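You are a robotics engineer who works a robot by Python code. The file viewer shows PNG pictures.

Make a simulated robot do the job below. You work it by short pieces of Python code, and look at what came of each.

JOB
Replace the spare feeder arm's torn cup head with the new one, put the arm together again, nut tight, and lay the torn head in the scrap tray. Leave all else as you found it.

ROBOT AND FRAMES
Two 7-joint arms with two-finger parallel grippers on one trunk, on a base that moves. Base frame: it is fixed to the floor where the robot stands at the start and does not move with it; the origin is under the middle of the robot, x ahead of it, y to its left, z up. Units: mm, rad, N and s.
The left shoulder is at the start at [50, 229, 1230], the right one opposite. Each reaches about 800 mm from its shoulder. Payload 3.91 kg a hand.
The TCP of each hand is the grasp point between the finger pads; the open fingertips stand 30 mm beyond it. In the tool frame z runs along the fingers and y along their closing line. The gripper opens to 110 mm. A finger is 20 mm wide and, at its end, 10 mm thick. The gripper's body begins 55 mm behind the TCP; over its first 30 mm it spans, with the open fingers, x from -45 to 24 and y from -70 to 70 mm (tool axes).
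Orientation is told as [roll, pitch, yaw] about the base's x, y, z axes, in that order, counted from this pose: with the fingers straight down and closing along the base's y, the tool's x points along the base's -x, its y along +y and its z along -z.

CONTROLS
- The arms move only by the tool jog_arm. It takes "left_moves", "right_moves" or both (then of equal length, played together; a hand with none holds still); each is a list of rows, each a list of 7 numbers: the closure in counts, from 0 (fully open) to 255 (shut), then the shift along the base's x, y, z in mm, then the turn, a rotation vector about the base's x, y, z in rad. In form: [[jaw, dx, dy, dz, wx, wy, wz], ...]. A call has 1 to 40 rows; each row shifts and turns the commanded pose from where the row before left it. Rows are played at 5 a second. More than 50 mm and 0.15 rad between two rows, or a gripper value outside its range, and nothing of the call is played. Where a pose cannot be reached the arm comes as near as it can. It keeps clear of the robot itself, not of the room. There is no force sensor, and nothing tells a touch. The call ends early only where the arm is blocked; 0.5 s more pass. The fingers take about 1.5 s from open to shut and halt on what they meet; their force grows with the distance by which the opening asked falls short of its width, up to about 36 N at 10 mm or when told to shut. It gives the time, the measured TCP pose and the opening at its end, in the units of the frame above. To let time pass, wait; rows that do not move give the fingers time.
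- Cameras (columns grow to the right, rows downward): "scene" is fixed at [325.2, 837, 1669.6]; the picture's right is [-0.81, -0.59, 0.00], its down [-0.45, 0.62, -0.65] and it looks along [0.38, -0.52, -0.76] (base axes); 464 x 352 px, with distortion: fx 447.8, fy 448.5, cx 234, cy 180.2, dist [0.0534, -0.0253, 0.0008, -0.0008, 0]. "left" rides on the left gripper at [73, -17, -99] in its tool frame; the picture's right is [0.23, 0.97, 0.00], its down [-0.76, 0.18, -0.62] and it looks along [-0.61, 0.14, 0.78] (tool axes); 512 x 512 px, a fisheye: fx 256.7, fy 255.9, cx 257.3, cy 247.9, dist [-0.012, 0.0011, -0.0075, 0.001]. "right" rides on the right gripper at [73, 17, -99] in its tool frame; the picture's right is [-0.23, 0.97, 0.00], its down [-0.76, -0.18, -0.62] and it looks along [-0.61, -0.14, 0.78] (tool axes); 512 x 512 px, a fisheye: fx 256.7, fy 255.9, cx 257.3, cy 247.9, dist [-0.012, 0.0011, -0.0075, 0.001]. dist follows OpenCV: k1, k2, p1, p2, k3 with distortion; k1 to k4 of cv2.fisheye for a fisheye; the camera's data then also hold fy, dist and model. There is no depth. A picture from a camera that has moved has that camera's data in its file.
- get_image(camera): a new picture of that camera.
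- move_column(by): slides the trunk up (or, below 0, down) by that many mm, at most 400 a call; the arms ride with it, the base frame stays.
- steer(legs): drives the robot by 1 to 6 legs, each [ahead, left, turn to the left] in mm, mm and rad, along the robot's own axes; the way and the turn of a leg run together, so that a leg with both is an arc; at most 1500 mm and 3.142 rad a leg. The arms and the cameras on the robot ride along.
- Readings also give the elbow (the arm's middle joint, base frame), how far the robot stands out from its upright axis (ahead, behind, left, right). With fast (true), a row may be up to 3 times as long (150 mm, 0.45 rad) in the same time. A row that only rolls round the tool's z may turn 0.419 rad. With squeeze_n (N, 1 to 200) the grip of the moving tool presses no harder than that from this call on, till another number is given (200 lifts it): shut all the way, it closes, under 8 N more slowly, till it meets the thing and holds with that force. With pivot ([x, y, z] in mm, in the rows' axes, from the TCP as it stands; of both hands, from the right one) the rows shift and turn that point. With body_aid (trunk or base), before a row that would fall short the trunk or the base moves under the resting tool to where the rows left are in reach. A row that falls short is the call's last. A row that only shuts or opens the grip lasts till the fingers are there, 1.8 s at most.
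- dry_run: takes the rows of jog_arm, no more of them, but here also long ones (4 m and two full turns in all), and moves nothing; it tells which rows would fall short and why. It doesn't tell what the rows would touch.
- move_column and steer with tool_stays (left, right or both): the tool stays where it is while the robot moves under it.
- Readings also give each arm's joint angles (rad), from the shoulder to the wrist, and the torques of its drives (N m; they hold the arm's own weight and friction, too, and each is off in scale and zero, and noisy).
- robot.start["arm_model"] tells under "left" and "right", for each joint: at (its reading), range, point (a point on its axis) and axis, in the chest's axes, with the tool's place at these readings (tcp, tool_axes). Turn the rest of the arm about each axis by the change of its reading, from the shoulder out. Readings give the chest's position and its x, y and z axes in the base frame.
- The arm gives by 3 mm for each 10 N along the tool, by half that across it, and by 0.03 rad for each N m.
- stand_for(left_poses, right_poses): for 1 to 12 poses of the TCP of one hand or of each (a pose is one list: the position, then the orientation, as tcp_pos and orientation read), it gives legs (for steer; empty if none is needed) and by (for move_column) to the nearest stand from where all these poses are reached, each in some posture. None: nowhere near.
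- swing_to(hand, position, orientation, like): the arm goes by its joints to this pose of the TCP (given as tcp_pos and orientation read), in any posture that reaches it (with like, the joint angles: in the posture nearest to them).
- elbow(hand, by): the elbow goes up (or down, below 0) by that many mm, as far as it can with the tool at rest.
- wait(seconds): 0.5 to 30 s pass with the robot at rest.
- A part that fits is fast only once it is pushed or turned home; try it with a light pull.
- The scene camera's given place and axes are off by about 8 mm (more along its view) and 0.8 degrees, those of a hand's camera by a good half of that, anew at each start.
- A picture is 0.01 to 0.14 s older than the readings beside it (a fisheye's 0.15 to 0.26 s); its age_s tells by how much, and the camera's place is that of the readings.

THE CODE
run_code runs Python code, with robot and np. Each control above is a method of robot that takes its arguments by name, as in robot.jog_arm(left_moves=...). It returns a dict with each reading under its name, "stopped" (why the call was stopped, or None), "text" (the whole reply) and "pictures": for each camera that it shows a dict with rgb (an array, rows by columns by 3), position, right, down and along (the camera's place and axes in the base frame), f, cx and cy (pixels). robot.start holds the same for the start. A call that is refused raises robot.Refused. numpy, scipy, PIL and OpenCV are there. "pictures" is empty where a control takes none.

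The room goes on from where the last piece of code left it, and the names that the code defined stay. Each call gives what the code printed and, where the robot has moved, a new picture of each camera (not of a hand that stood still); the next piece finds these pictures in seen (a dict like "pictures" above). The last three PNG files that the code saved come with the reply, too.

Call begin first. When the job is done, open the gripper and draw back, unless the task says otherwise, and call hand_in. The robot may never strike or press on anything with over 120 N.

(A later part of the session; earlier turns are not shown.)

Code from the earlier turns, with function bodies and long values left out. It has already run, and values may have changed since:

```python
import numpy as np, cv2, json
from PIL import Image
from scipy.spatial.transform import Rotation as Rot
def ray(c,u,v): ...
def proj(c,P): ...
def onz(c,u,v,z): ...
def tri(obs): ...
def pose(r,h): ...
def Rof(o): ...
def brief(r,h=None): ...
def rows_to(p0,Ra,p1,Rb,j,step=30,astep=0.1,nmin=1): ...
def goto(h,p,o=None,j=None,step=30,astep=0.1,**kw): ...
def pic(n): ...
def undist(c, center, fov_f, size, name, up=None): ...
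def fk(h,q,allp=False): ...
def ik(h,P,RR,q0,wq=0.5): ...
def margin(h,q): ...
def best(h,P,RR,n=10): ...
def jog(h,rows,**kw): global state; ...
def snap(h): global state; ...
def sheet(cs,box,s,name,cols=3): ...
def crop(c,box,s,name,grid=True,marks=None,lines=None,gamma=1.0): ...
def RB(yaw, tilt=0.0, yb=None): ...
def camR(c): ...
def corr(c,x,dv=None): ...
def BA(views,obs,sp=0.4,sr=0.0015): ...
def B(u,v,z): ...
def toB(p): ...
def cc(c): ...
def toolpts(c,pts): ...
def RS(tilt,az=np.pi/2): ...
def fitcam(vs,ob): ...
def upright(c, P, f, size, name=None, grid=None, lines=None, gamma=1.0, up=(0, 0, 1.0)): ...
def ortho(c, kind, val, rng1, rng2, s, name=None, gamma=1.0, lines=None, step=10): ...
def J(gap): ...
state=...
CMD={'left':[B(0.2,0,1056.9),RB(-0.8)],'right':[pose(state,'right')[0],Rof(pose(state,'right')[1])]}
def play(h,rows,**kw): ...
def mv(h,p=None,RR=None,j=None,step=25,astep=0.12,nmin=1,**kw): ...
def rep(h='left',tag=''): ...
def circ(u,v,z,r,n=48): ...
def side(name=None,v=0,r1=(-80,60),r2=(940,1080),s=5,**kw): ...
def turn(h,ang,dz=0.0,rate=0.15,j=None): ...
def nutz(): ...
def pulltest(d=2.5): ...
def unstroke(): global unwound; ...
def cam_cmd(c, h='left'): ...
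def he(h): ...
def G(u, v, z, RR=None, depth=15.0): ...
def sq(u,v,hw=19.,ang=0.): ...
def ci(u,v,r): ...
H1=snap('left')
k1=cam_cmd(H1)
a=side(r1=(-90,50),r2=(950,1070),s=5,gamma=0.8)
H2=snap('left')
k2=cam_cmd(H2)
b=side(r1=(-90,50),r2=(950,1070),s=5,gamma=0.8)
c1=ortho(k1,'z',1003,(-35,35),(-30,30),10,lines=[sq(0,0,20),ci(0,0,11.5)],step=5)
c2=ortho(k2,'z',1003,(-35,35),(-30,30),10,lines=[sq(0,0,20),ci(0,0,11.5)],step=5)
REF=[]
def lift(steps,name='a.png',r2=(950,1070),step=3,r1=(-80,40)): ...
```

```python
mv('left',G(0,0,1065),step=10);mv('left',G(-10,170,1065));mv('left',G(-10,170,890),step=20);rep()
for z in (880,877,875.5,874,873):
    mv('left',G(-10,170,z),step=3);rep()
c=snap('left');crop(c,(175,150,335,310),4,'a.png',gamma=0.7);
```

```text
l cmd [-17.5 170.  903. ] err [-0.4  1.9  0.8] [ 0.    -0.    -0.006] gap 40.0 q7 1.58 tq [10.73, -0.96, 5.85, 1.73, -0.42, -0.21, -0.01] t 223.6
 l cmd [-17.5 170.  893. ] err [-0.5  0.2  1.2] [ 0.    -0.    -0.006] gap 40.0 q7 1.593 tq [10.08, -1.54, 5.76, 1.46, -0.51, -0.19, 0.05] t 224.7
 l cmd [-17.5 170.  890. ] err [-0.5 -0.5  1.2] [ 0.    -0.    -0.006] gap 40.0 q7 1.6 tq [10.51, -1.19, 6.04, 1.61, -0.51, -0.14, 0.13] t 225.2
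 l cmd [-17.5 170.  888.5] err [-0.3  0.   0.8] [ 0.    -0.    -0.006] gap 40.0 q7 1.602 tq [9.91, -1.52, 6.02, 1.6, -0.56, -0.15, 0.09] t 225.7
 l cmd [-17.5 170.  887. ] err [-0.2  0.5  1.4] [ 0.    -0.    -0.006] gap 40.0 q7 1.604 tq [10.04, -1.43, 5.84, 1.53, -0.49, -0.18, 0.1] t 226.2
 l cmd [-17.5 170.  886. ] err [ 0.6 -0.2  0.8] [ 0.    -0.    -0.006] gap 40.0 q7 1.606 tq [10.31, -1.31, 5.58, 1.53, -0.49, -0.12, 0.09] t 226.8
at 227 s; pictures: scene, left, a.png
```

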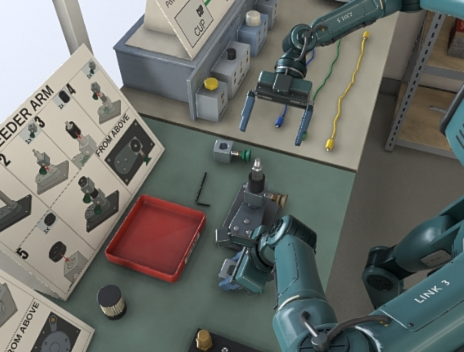

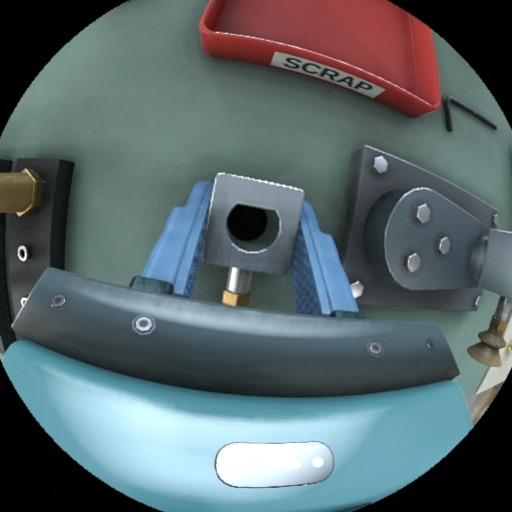

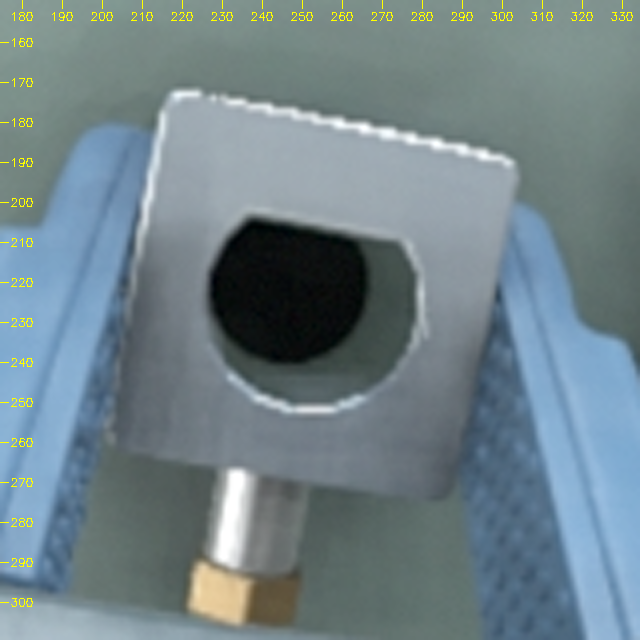

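```python
def touch(nmax=6,d=1.0,thr=1.2):
    def sig():
        t=np.array(state['left_joint torques']);return t[0]+t[2]+t[3]
    base=[]
    for i in range(3):
        globals()['state']=robot.wait(seconds=0.5);base.append(sig())
    b=np.mean(base)
    for i in range(nmax):
        mv('left',CMD['left'][0]-[0,0,d]);s=[sig()]
        for k in range(2):
            globals()['state']=robot.wait(seconds=0.5);s.append(sig())
        rep(tag='d=%.2f'%(np.mean(s)-b))
        if np.mean(s)-b<-thr: return True
    return False
print(touch(5))
c=snap('left');crop(c,(175,150,335,310),4,'a.png',gamma=0.7);
```

```text
d=-0.50 l cmd [-17.5 170.  885. ] err [0.5 0.3 1.8] [ 0.    -0.    -0.006] gap 40.0 q7 1.606 tq [10.42, -0.86, 5.63, 1.84, -0.42, -0.07, 0.07] t 230.2
d=-2.89 l cmd [-17.5 170.  884. ] err [0.7 0.4 2.5] [ 0.    -0.    -0.006] gap 40.0 q7 1.606 tq [8.38, -0.72, 4.14, 1.97, 0.02, -0.22, 0.1] t 231.5
True
at 232 s; pictures: scene, a.png
```

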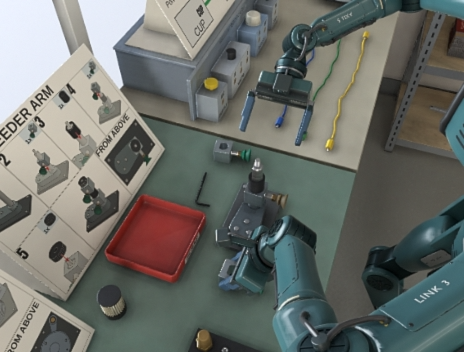

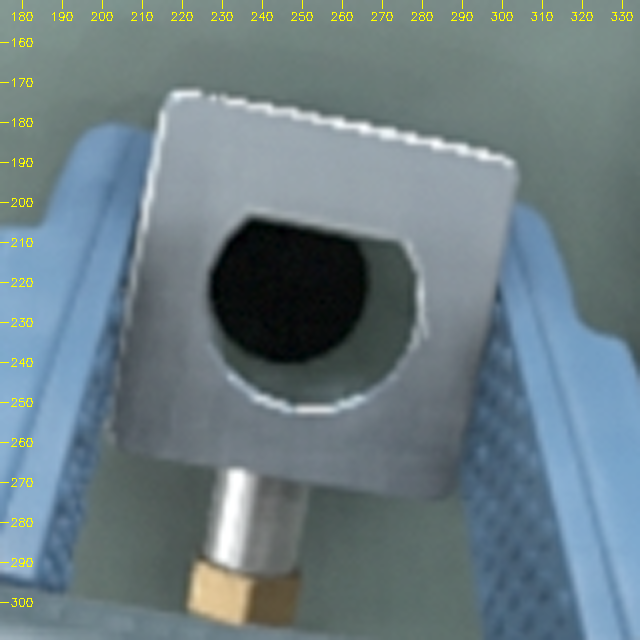

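```python
mv('left',CMD['left'][0]+[0,0,0.7]);HU_AT=CMD['left'][0].copy()
mv('left',j=J(58),nmin=4);rep();HU_PIC=snap('left')
mv('left',G(-10,170,915),step=8);mv('left',G(-10,170,1055),step=35);mv('left',G(-1.5,0,1055),j=J(52));rep()
mv('left',G(-1.5,0,958),step=12);rep()
S1=snap('left');k1=cam_cmd(S1)
a=side(r1=(-90,50),r2=(915,1035),s=5,gamma=0.8)
c1=ortho(k1,'z',967,(-35,35),(-30,30),10,lines=[ci(0,0,16),ci(0,0,11.5)],step=5,gamma=0.7)
c2=crop(HU_PIC,(175,150,315,270),5,None,gamma=0.7)
Image.fromarray(np.vstack([np.hstack([a,c1]),np.hstack([c2,c2*0])])).save('a.png')
```

```text
l cmd [-17.5 170.  884.7] err [0.5 0.3 1.8] [ 0.    -0.    -0.006] gap 58.0 q7 1.604 tq [9.92, -0.42, 5.16, 1.45, -0.33, -0.12, 0.08] t 233.5
 l cmd [  -9.   -0. 1068.] err [ 0.2 -0.8  1.3] [ 0.002  0.002 -0.005] gap 51.9 q7 1.691 tq [11.54, -0.57, 5.6, -0.44, -0.54, -0.2, 0.05] t 238.7
 l cmd [ -9.  -0. 971.] err [ 0.6 -0.3  0.7] [ 0.     0.002 -0.006] gap 51.9 q7 1.81 tq [11.34, -1.61, 5.71, 0.07, -0.49, -0.09, 0.1] t 240.9
at 242 s; pictures: scene, left, a.png
```

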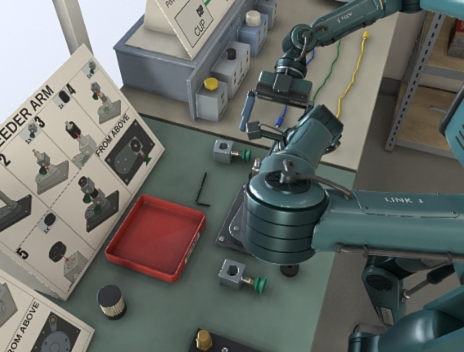

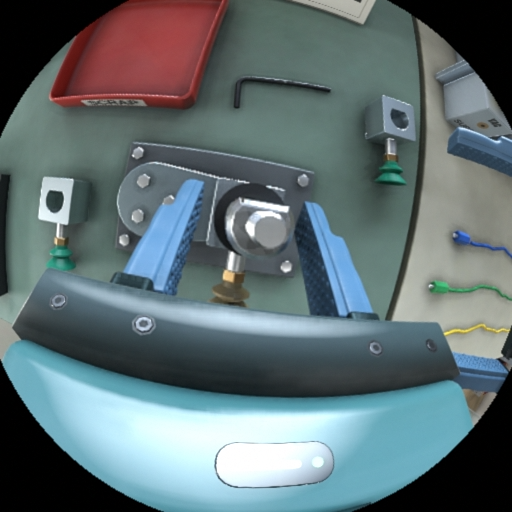

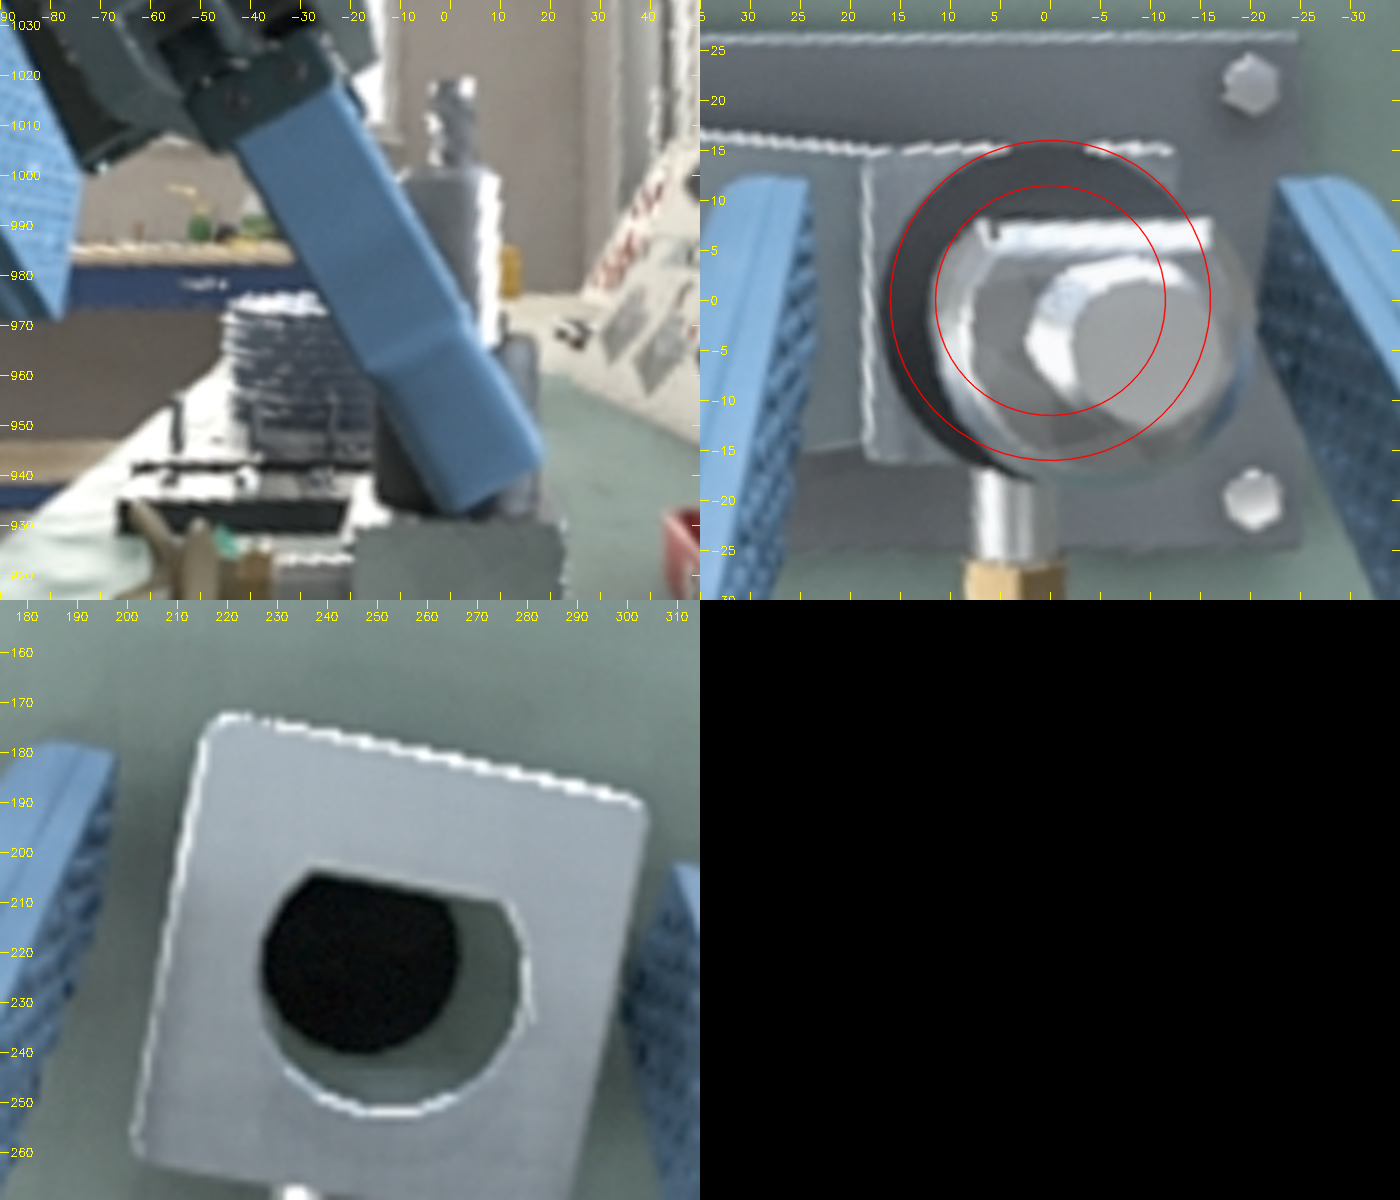

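```python
mv('left',G(-1.5,0.5,958),j=255,nmin=3);rep();SP_GRIP=CMD['left'][0].copy()
nS=len(REF)
c=lift([5,20,20,18],r2=(930,1050),step=4)
```

```text
l cmd [ -9.    0.5 971. ] err [-1.2 -0.8  1.1] [-0.002  0.002 -0.007] gap 32.8 q7 1.808 tq [12.29, -0.47, 5.63, 0.46, -0.35, 0.08, 0.04] t 243.2
 l cmd [ -9.    0.5 976. ] err [-0.9 -0.4  0.7] [ 0.     0.002 -0.006] gap 32.8 q7 1.813 tq [12.41, -0.49, 6.22, 1.1, -0.29, 0.1, 0.04] t 243.8
 l cmd [ -9.    0.5 996. ] err [0.5 0.9 0.8] [-0.002  0.002 -0.009] gap 32.8 q7 1.785 tq [12.48, -0.07, 5.92, -0.38, -0.41, 0.5, 0.07] t 246.1
 l cmd [  -9.     0.5 1016. ] err [ 1.1 -1.2  1.2] [ 0.    -0.    -0.006] gap 32.8 q7 1.761 tq [11.99, -0.7, 6.17, -0.14, -0.39, -0.01, 0.05] t 248.4
 l cmd [  -9.     0.5 1034. ] err [0.5 0.5 1. ] [ 0.     0.002 -0.006] gap 32.8 q7 1.737 tq [11.79, -0.44, 5.88, -0.2, -0.39, 0.05, 0.0] t 250.7
at 252 s; pictures: scene, left, a.png
```

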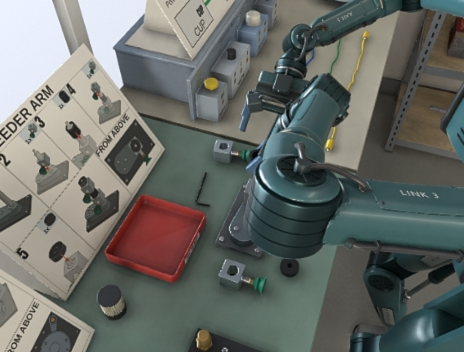

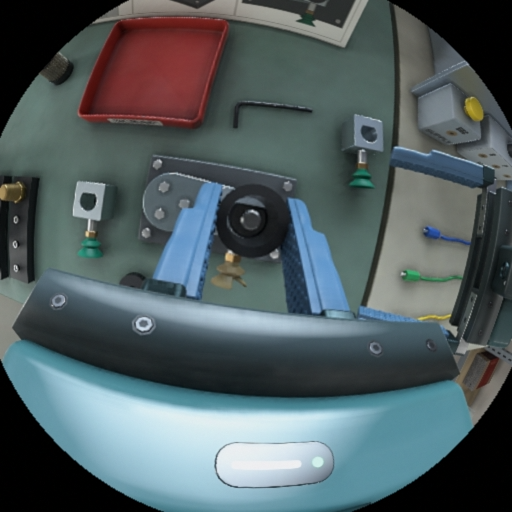

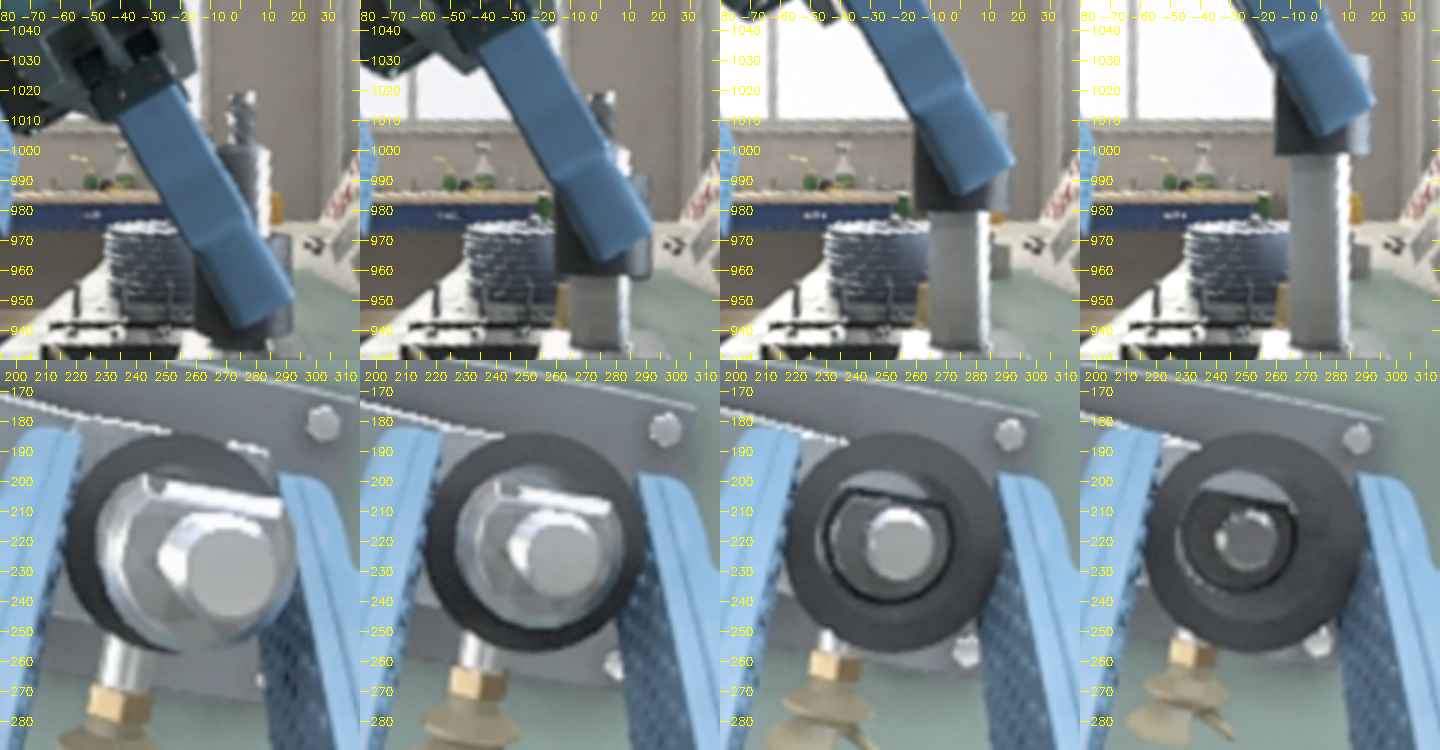

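```python
c=lift([4,4,8,10],name='b.png')
mv('left',G(-1.5,0.5,1065),step=10);mv('left',G(-115,35,1065));mv('left',G(-115,35,885),step=20);rep()
mv('left',G(-115,35,875),step=4);print(touch(7))
c=snap('left');crop(c,(175,150,335,310),4,'a.png',gamma=0.7);
```

```text
l cmd [  -9.     0.5 1038. ] err [0.4 0.8 0.3] [ 0.     0.002 -0.006] gap 32.8 q7 1.738 tq [12.12, -0.53, 6.51, -0.64, -0.37, 0.06, 0.01] t 252.3
 l cmd [  -9.     0.5 1042. ] err [ 0.5 -0.1  1. ] [ 0.     0.002 -0.006] gap 32.8 q7 1.731 tq [11.94, -0.62, 6.33, -0.25, -0.39, -0.03, 0.0] t 254.0
 l cmd [  -9.     0.5 1050. ] err [ 0.9 -0.1  0.9] [ 0.     0.002 -0.006] gap 32.8 q7 1.721 tq [12.15, -1.29, 6.54, -0.88, -0.36, 0.01, -0.02] t 256.1
 l cmd [  -9.     0.5 1060. ] err [ 0.6 -0.4  2.2] [-0.002  0.    -0.007] gap 32.8 q7 1.707 tq [12.22, -0.74, 6.25, -0.71, -0.37, 0.03, 0.0] t 258.1
 l cmd [-122.5   35.   898. ] err [ 0.9 -0.8  1.1] [ 0.     0.002 -0.006] gap 32.8 q7 2.19 tq [9.48, -0.61, 3.94, 2.77, -0.4, 0.09, 0.01] t 263.7
d=-0.37 l cmd [-122.5   35.   887. ] err [ 0.6 -0.   1.1] [ 0.     0.002 -0.006] gap 32.8 q7 2.194 tq [10.05, -0.78, 4.62, 2.36, -0.4, 0.14, 0.03] t 267.7
d=-0.25 l cmd [-122.5   35.   886. ] err [ 1.8 -0.8  2.1] [ 0.     0.002 -0.006] gap 32.8 q7 2.194 tq [10.13, -1.27, 4.22, 2.7, -0.33, 0.2, 0.1] t 269.2
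d=-0.24 l cmd [-122.5   35.   885. ] err [-0.2 -0.8  1. ] [ 0.     0.002 -0.006] gap 32.8 q7 2.194 tq [10.22, -1.23, 4.03, 2.28, -0.38, 0.17, 0.04] t 270.7
d=-1.26 l cmd [-122.5   35.   884. ] err [-0.2 -0.8  1.7] [ 0.    -0.    -0.006] gap 32.8 q7 2.194 tq [9.28, -1.19, 3.8, 2.65, -0.06, -0.07, 0.04] t 272.3
True
at 273 s; pictures: scene, left, b.png, a.png
```

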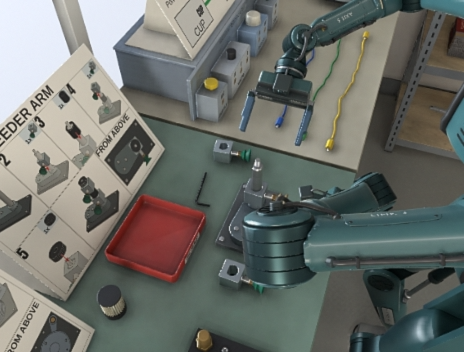

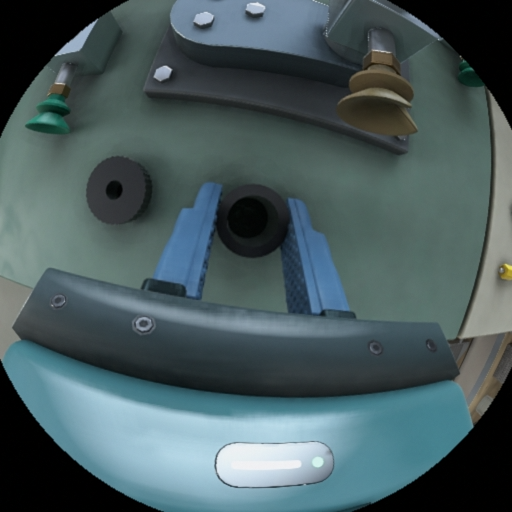

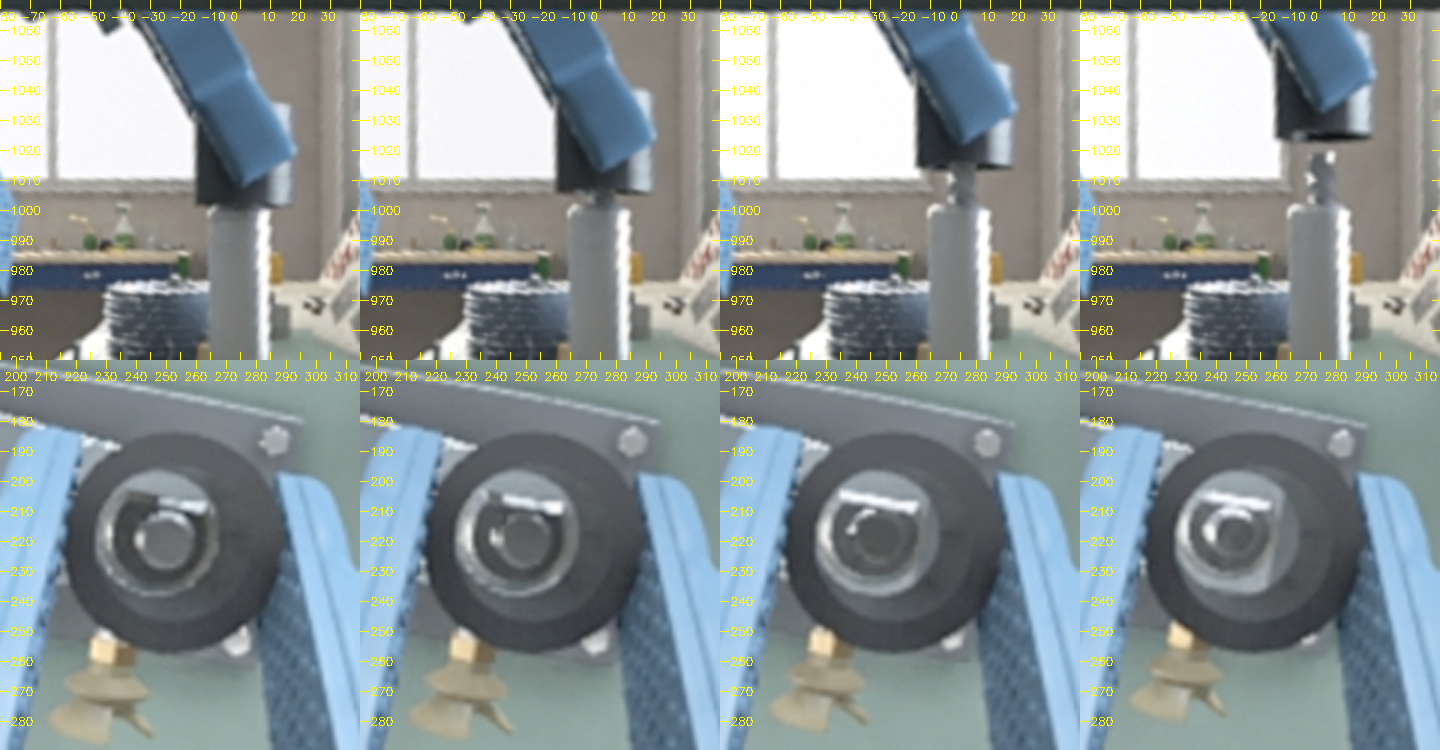

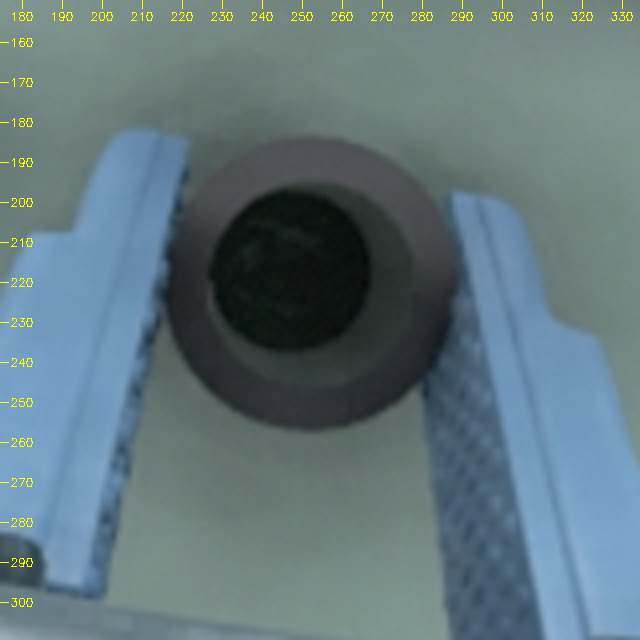

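```python
mv('left',CMD['left'][0]+[0,0,0.5]);SP_AT=CMD['left'][0].copy()
mv('left',j=J(52),nmin=4);rep();SP_PIC=snap('left')
mv('left',G(-115,35,915),step=8);mv('left',G(-115,35,1055),step=35);mv('left',G(-1.5,0,1055),j=J(58));rep()
mv('left',G(-1.5,0,945),step=12);rep()
side(r1=(-110,60),r2=(890,1075),s=5,gamma=0.7,name='a.png');
```

```text
l cmd [-122.5   35.   884.5] err [ 0.3 -0.3  1.2] [ 0.     0.002 -0.006] gap 51.4 q7 2.192 tq [9.99, -0.99, 4.32, 2.6, -0.38, 0.19, 0.1] t 274.8
 l cmd [  -9.   -0. 1068.] err [ 2.9 -0.7  0.9] [ 0.     0.003 -0.009] gap 57.8 q7 1.677 tq [11.74, -0.46, 6.18, -0.36, -0.48, -0.17, 0.13] t 279.5
 l cmd [ -9.  -0. 958.] err [-0.3 -1.5  1.2] [ 0.     0.002 -0.008] gap 57.8 q7 1.82 tq [12.39, -1.09, 6.22, 1.05, -0.31, 0.08, 0.04] t 282.1
at 283 s; pictures: scene, left, a.png
```

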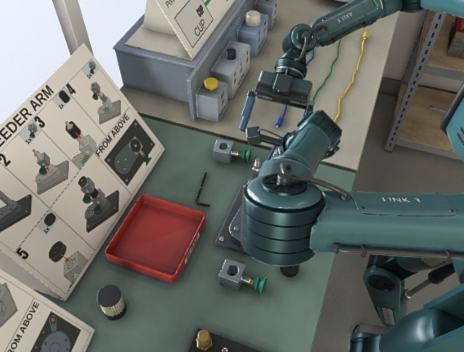

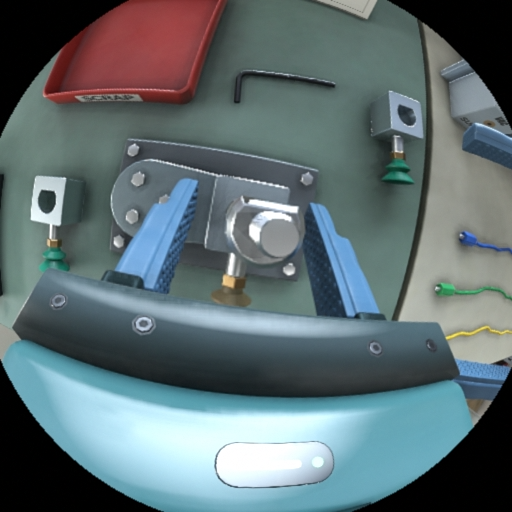

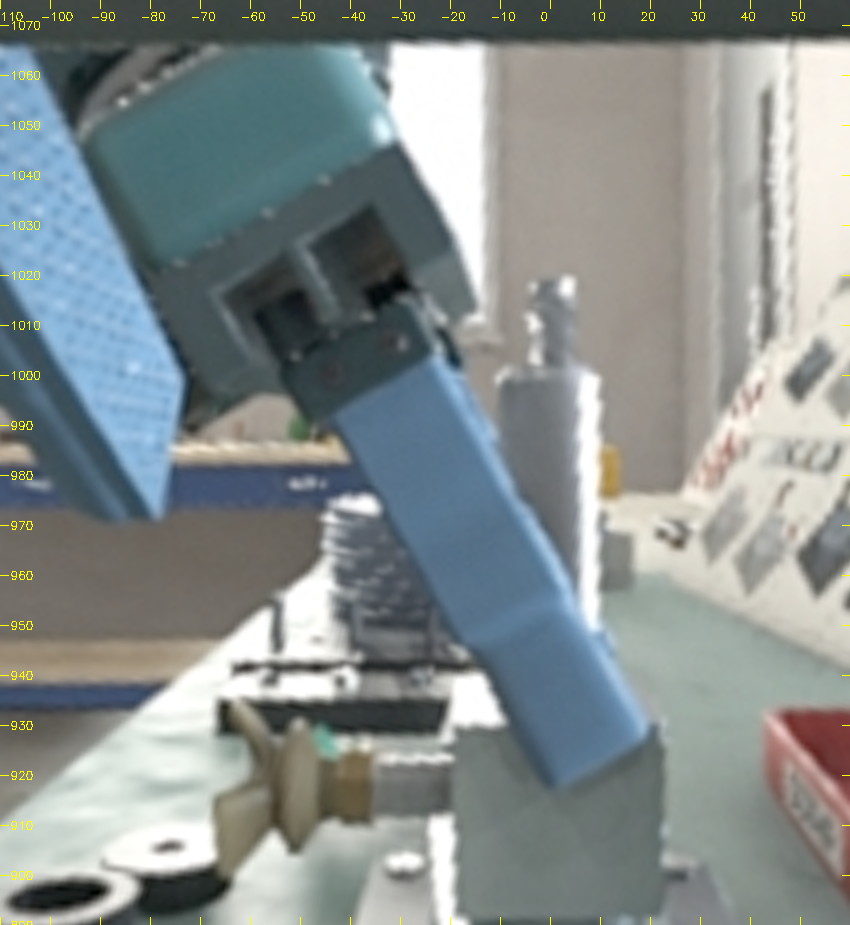

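```python
RT2=RB(np.pi,0.58)
mv('left',G(-1.5,0,945,RT2),RT2,astep=0.03)
mv('left',G(-1.5,0.3,922,RT2),step=6);rep()
T1=snap('left');k1=cam_cmd(T1)
a=side(r1=(-90,50),r2=(885,1065),s=4,gamma=0.7)
c1=ortho(k1,'z',935,(-40,40),(-40,40),9,lines=[sq(0,0,20),ci(0,0,11.5)],step=5,gamma=0.8)
Image.fromarray(np.hstack([a,c1])).save('a.png')
```

```text
l cmd [ -9.7   0.3 934.5] err [ 1.6 -0.6  2.2] [ 0.001 -0.001 -0.008] gap 57.8 q7 1.894 tq [11.87, -1.73, 5.98, 0.87, -0.5, 0.03, 0.12] t 284.8
at 286 s; pictures: scene, left, a.png
```

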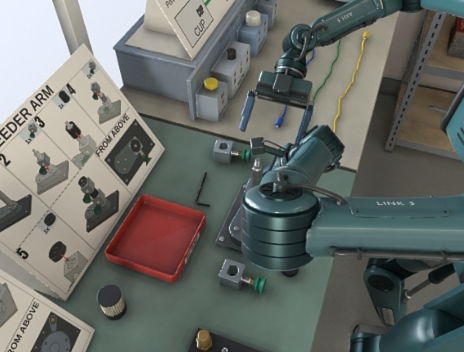

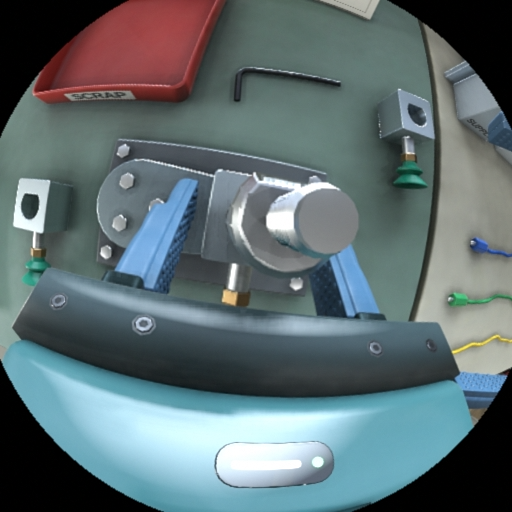

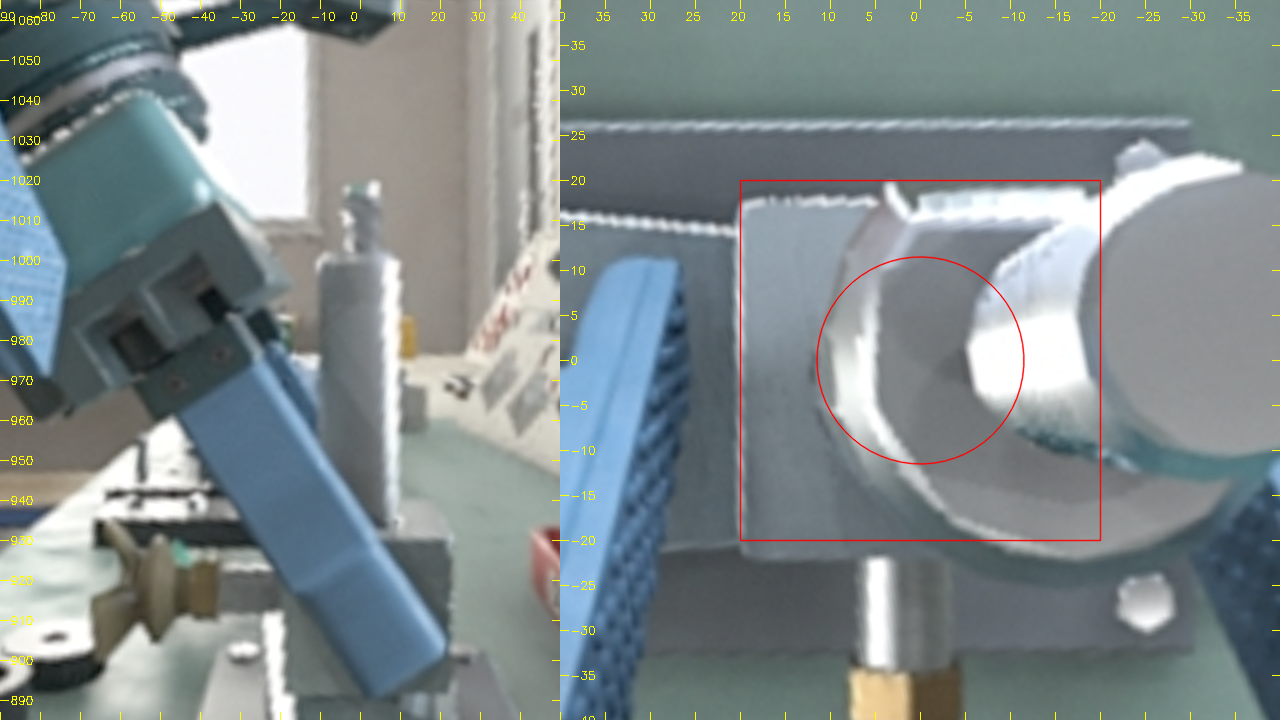

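```python
CMD['left'][1]=Rot.from_rotvec([0,0,-0.007]).as_matrix()@CMD['left'][1]
mv('left',G(-1.5,0.3,922,RT2),RT2,j=255,nmin=3);rep();TH_GRIP=CMD['left'][0].copy()
nT=len(REF)
c=lift([5,20,30,30],r2=(890,1050),step=4)
```

```text
l cmd [ -9.7   0.3 934.5] err [ 2.2 -0.3  1.8] [ 0.    -0.001  0.003] gap 39.8 q7 1.897 tq [12.74, -1.47, 6.34, 0.96, -0.62, 0.16, 0.08] t 286.7
 l cmd [ -9.7   0.3 939.5] err [ 0.9 -0.2  1.7] [ 0.    -0.001  0.001] gap 39.8 q7 1.892 tq [12.87, -0.78, 6.24, 1.2, -0.58, 0.14, 0.04] t 287.5
 l cmd [ -9.7   0.3 959.5] err [1.1 0.8 0.7] [ 0.    -0.001  0.001] gap 39.8 q7 1.883 tq [12.49, -1.26, 6.32, 1.17, -0.29, -0.15, 0.0] t 290.0
 l cmd [ -9.7   0.3 989.5] err [ 0.7 -0.3  1.4] [ 0.    -0.001  0.001] gap 39.8 q7 1.847 tq [12.22, -0.38, 6.53, 0.55, -0.58, 0.13, 0.06] t 292.9
 l cmd [  -9.7    0.3 1019.5] err [0.9 0.3 0.8] [-0.001 -0.001  0.   ] gap 39.8 q7 1.813 tq [12.34, -0.16, 5.89, 0.07, -0.43, 0.51, 0.05] t 295.9
at 297 s; pictures: scene, left, a.png
```

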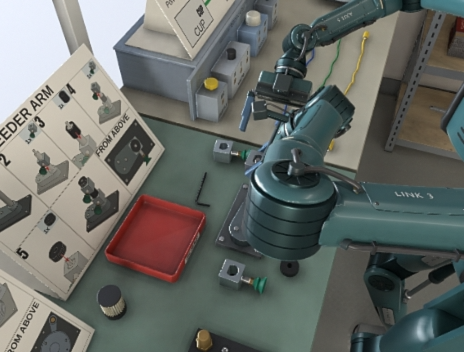

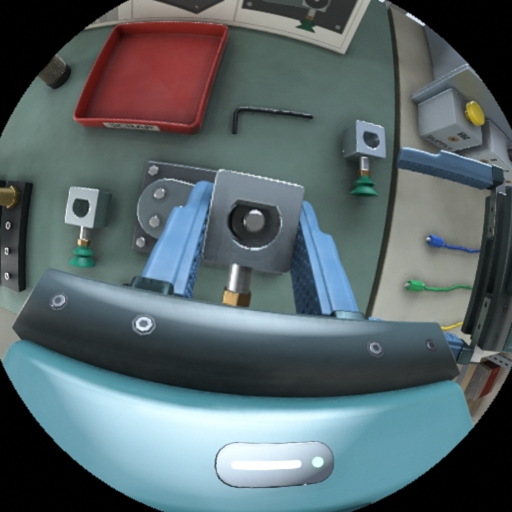

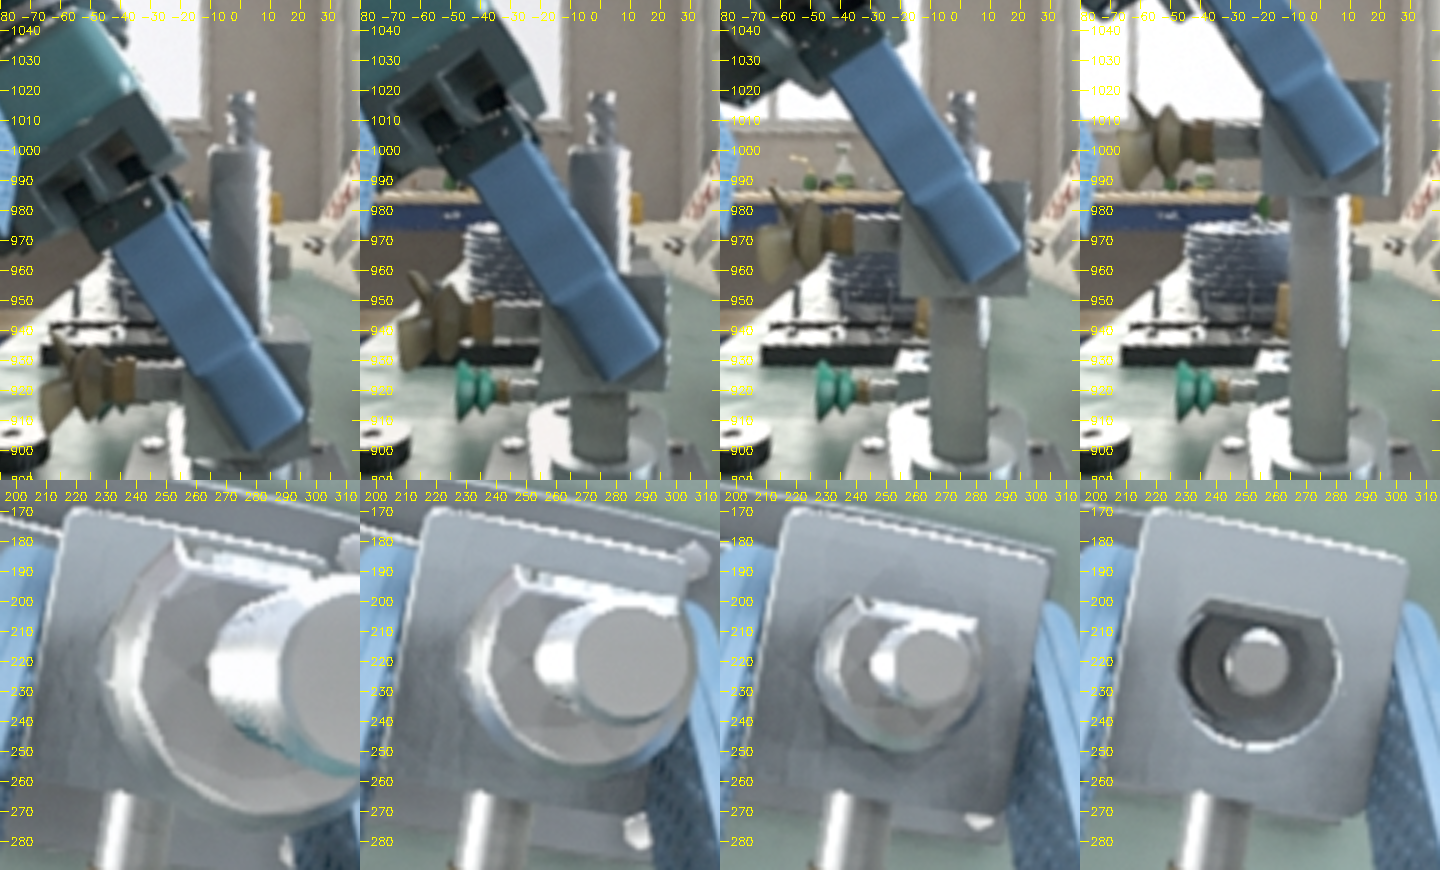

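```python
c=lift([14,5,4,8],name='b.png')
c=lift([10],name='c.png');mv('left',G(0,0,1065,RT2),step=10)
mv('left',G(80,130,1065,RT2));rep()
c=snap('left');ortho(cam_cmd(c),'z',878,(-260,0),(60,300),3.5,'a.png',step=20);
```

```text
l cmd [  -9.7    0.3 1033.5] err [1.6 0.6 3.5] [ 0.    -0.001  0.003] gap 39.8 q7 1.794 tq [12.36, -0.49, 6.4, 0.18, -0.59, 0.04, 0.06] t 298.2
 l cmd [  -9.7    0.3 1038.5] err [ 0.6 -0.3  2.4] [ 0.    -0.001  0.001] gap 39.8 q7 1.789 tq [12.64, -0.48, 6.81, -0.2, -0.5, 0.04, 0.03] t 299.9
 l cmd [  -9.7    0.3 1042.5] err [ 0.2 -0.5  2. ] [ 0.    -0.001  0.003] gap 39.8 q7 1.785 tq [12.4, -1.44, 6.27, -0.02, -0.53, 0.09, 0.08] t 301.7
 l cmd [  -9.7    0.3 1050.5] err [1.1 0.4 0.2] [ 0.    -0.001  0.003] gap 39.8 q7 1.773 tq [12.49, -0.9, 6.32, 0.37, -0.52, 0.01, -0.02] t 303.6
 l cmd [  -9.7    0.3 1060.5] err [ 2.  -0.5  2.2] [ 0.002 -0.001  0.002] gap 39.8 q7 1.758 tq [12.02, -1.32, 6.66, -0.63, -0.59, 0.06, 0.03] t 305.7
 l cmd [  71.8  130.  1077.5] err [ 1.9  0.8 -1.5] [ 0.    -0.001  0.003] gap 39.8 q7 1.265 tq [12.82, -2.74, 6.88, -0.34, -0.65, -0.21, 0.08] t 309.7
at 310 s; pictures: scene, left, b.png, c.png, a.png
```

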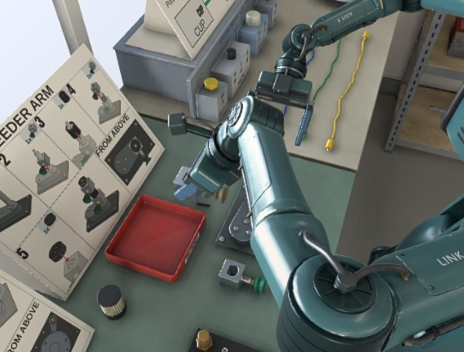

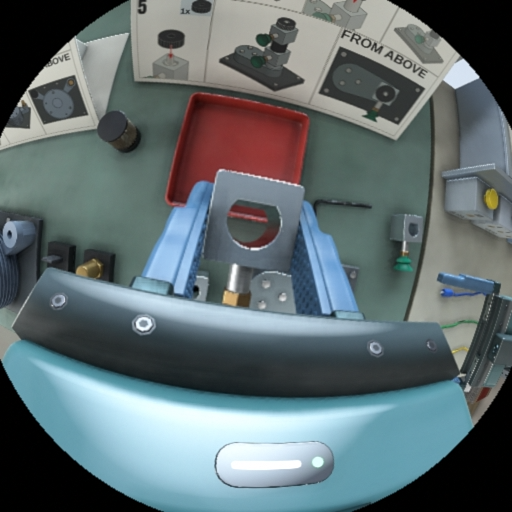

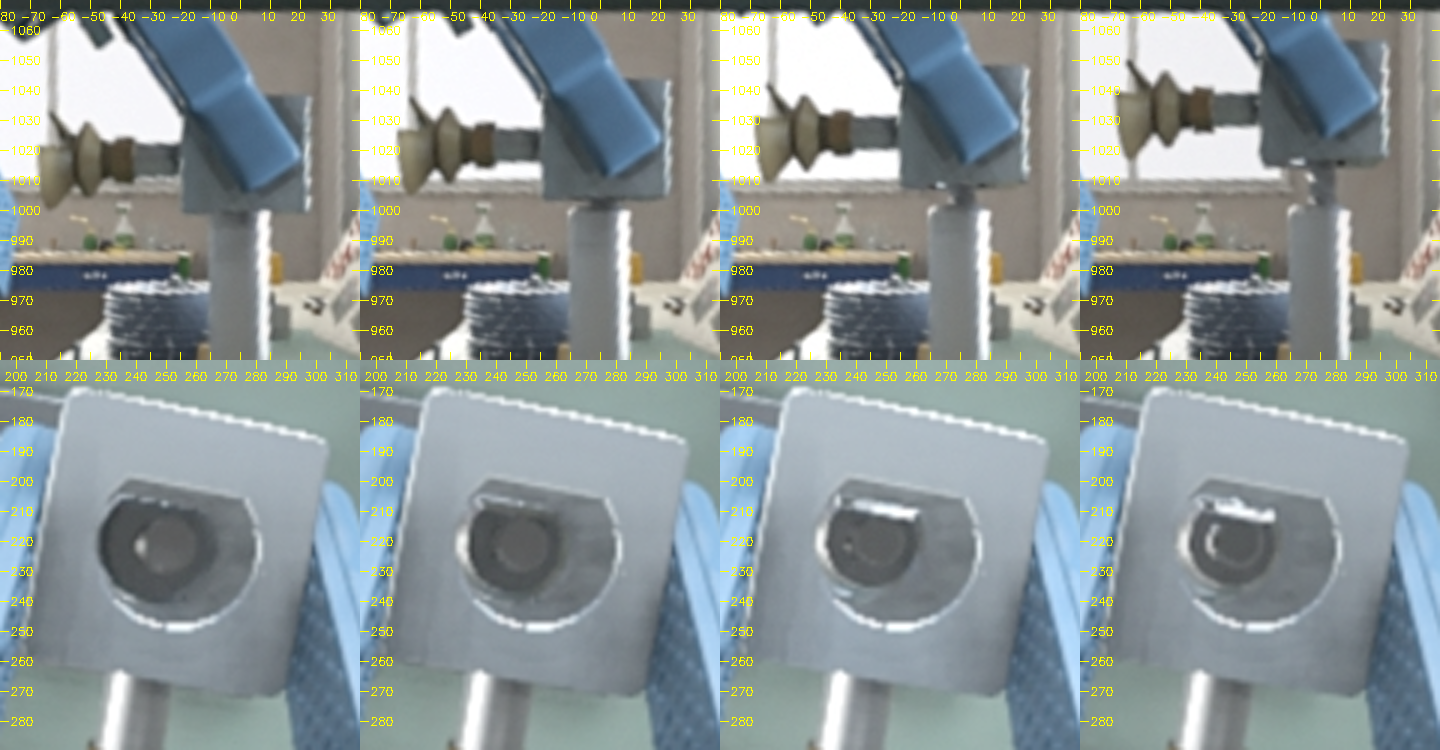

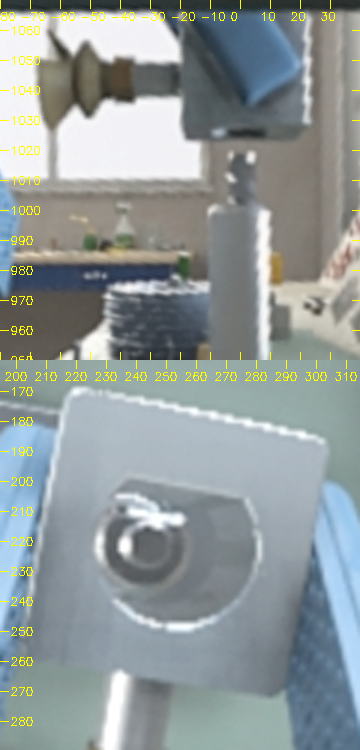

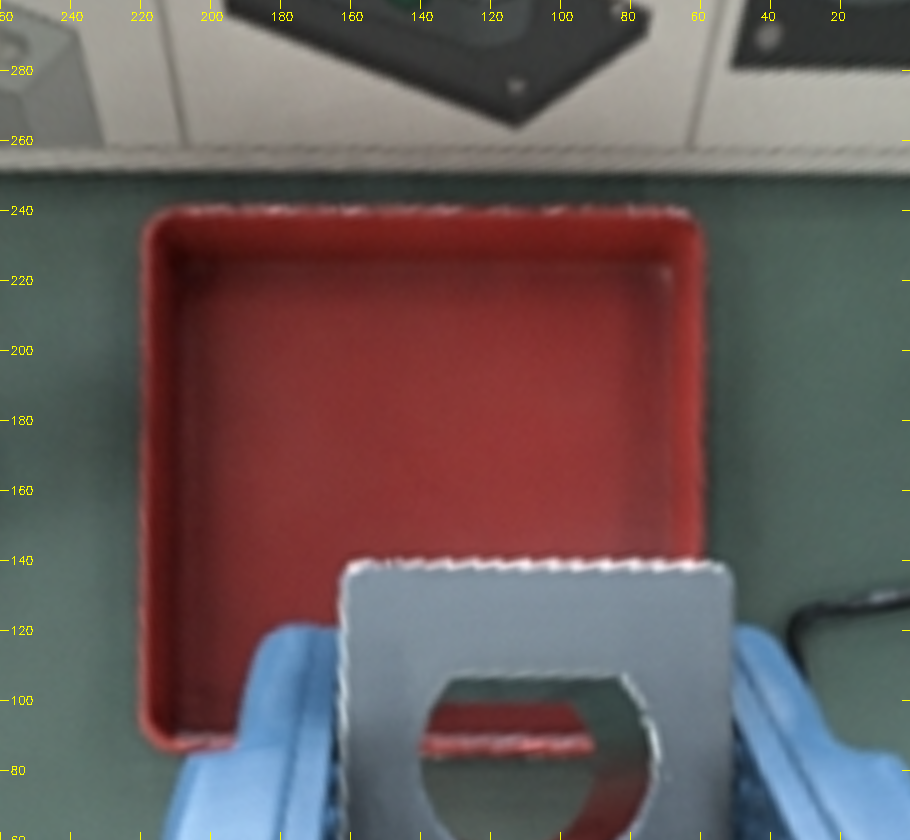

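```python
mv('left',G(-85,230,1065,RT2));mv('left',G(-85,230,930,RT2),step=25);rep()
c=snap('left');ortho(cam_cmd(c),'z',862,(-350,-100),(-190,40),3.5,'a.png',step=20);
```

```text
NOTE: left hand out of reach, approached as far as the arm can: row 8 (row 8: joint 4 at its end (1 is at the shoulder); short by 22.0 mm and 0.0 rad)
STOPPED None
 l cmd [-93.2 230.  942.5] err [ 19.9 -12.    1.4] [ 0.    -0.001  0.001] gap 39.8 q7 1.445 tq [7.58, -0.6, 5.13, 2.51, -0.44, -0.23, 0.02] t 313.8
at 314 s; pictures: scene, left, a.png
```

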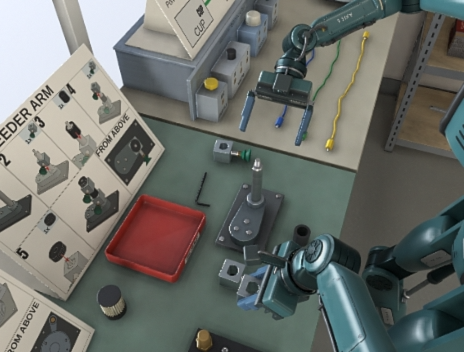

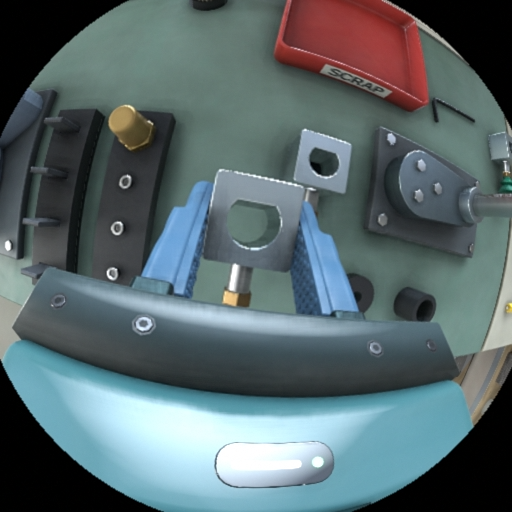

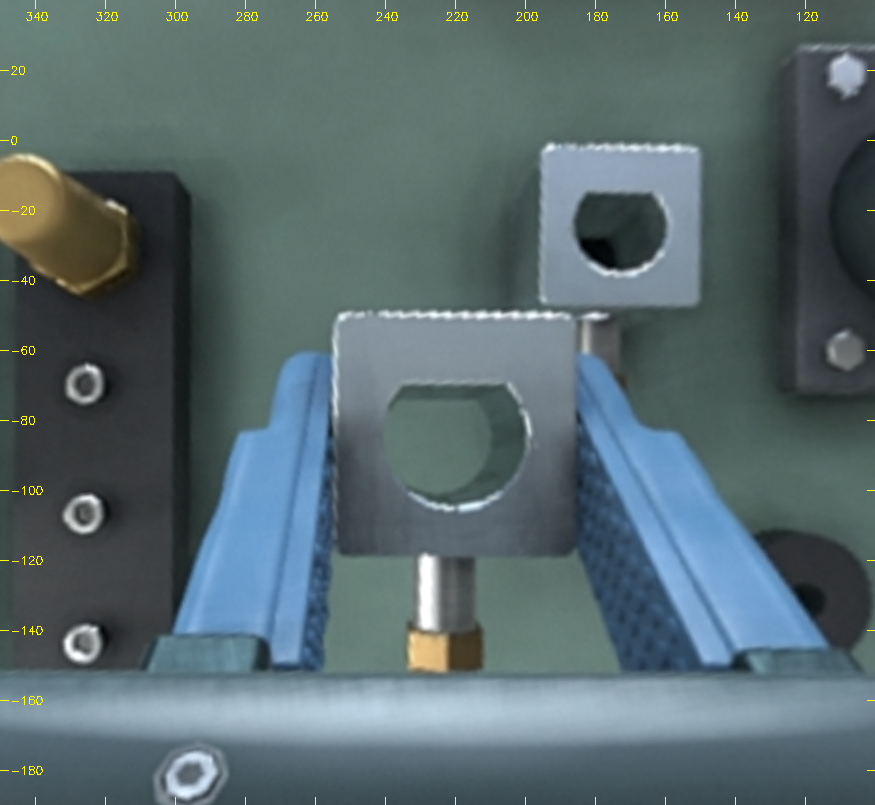

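```python
CMD['left'][0]=CMD['left'][0]+B(20.6,-12.6,0)-B(0,0,0)
def play(h,rows,**kw):
    r=jog(h,rows,**kw)
    for w in rows:
        CMD[h][0]=CMD[h][0]+np.array(w[1:4]);CMD[h][1]=Rot.from_rotvec(w[4:7]).as_matrix()@CMD[h][1]
    if r['stopped'] or 'out of reach' in r['text'] or np.linalg.norm(pose(r,h)[0]-CMD[h][0])>9:
        rep(h);raise RuntimeError('fell short or blocked')
    return r
mv('left',G(-66,236,930,RT2));rep()
mv('left',G(-66,236,885,RT2),step=10);mv('left',G(-66,236,875,RT2),step=4);rep();print(touch(8))
```

```text
l cmd [-74.2 236.  942.5] err [-1.2  2.6  2.1] [ 0.    -0.001  0.003] gap 39.8 q7 1.36 tq [6.21, -1.84, 5.24, 2.22, -0.59, -0.26, 0.13] t 314.9
 l cmd [-74.2 236.  887.5] err [-0.7  0.7  2.8] [ 0.    -0.001  0.003] gap 39.8 q7 1.522 tq [6.9, 1.01, 4.99, 2.38, -0.58, -0.21, 0.04] t 317.3
d=-0.53 l cmd [-74.2 236.  886.5] err [0.6 1.6 1.6] [ 0.    -0.001  0.003] gap 39.8 q7 1.525 tq [7.31, 0.16, 5.18, 2.52, -0.5, -0.14, 0.09] t 320.2
d=-0.27 l cmd [-74.2 236.  885.5] err [0.6 1.6 2.6] [ 0.    -0.001  0.003] gap 39.8 q7 1.525 tq [7.38, 0.16, 5.37, 2.48, -0.57, -0.2, 0.05] t 321.5
d=-0.41 l cmd [-74.2 236.  884.5] err [0.8 1.6 2.6] [ 0.    -0.001  0.003] gap 39.8 q7 1.529 tq [7.46, 0.19, 4.81, 2.81, -0.5, -0.2, 0.07] t 322.9
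d=-0.62 l cmd [-74.2 236.  883.5] err [-1.2  1.3  2.3] [ 0.    -0.001  0.001] gap 39.8 q7 1.534 tq [7.43, 0.06, 4.84, 2.57, -0.51, -0.17, 0.08] t 324.4
d=-0.77 l cmd [-74.2 236.  882.5] err [-1.1  1.4  3. ] [ 0.    -0.001  0.001] gap 39.8 q7 1.534 tq [7.29, -0.21, 5.21, 2.91, -0.43, -0.17, 0.1] t 325.7
d=-2.60 l cmd [-74.2 236.  881.5] err [-1.1  1.4  4. ] [ 0.    -0.001  0.001] gap 39.8 q7 1.534 tq [6.34, -0.01, 4.26, 2.52, -0.26, -0.26, 0.03] t 327.0
True
at 327 s; pictures: scene, left
```

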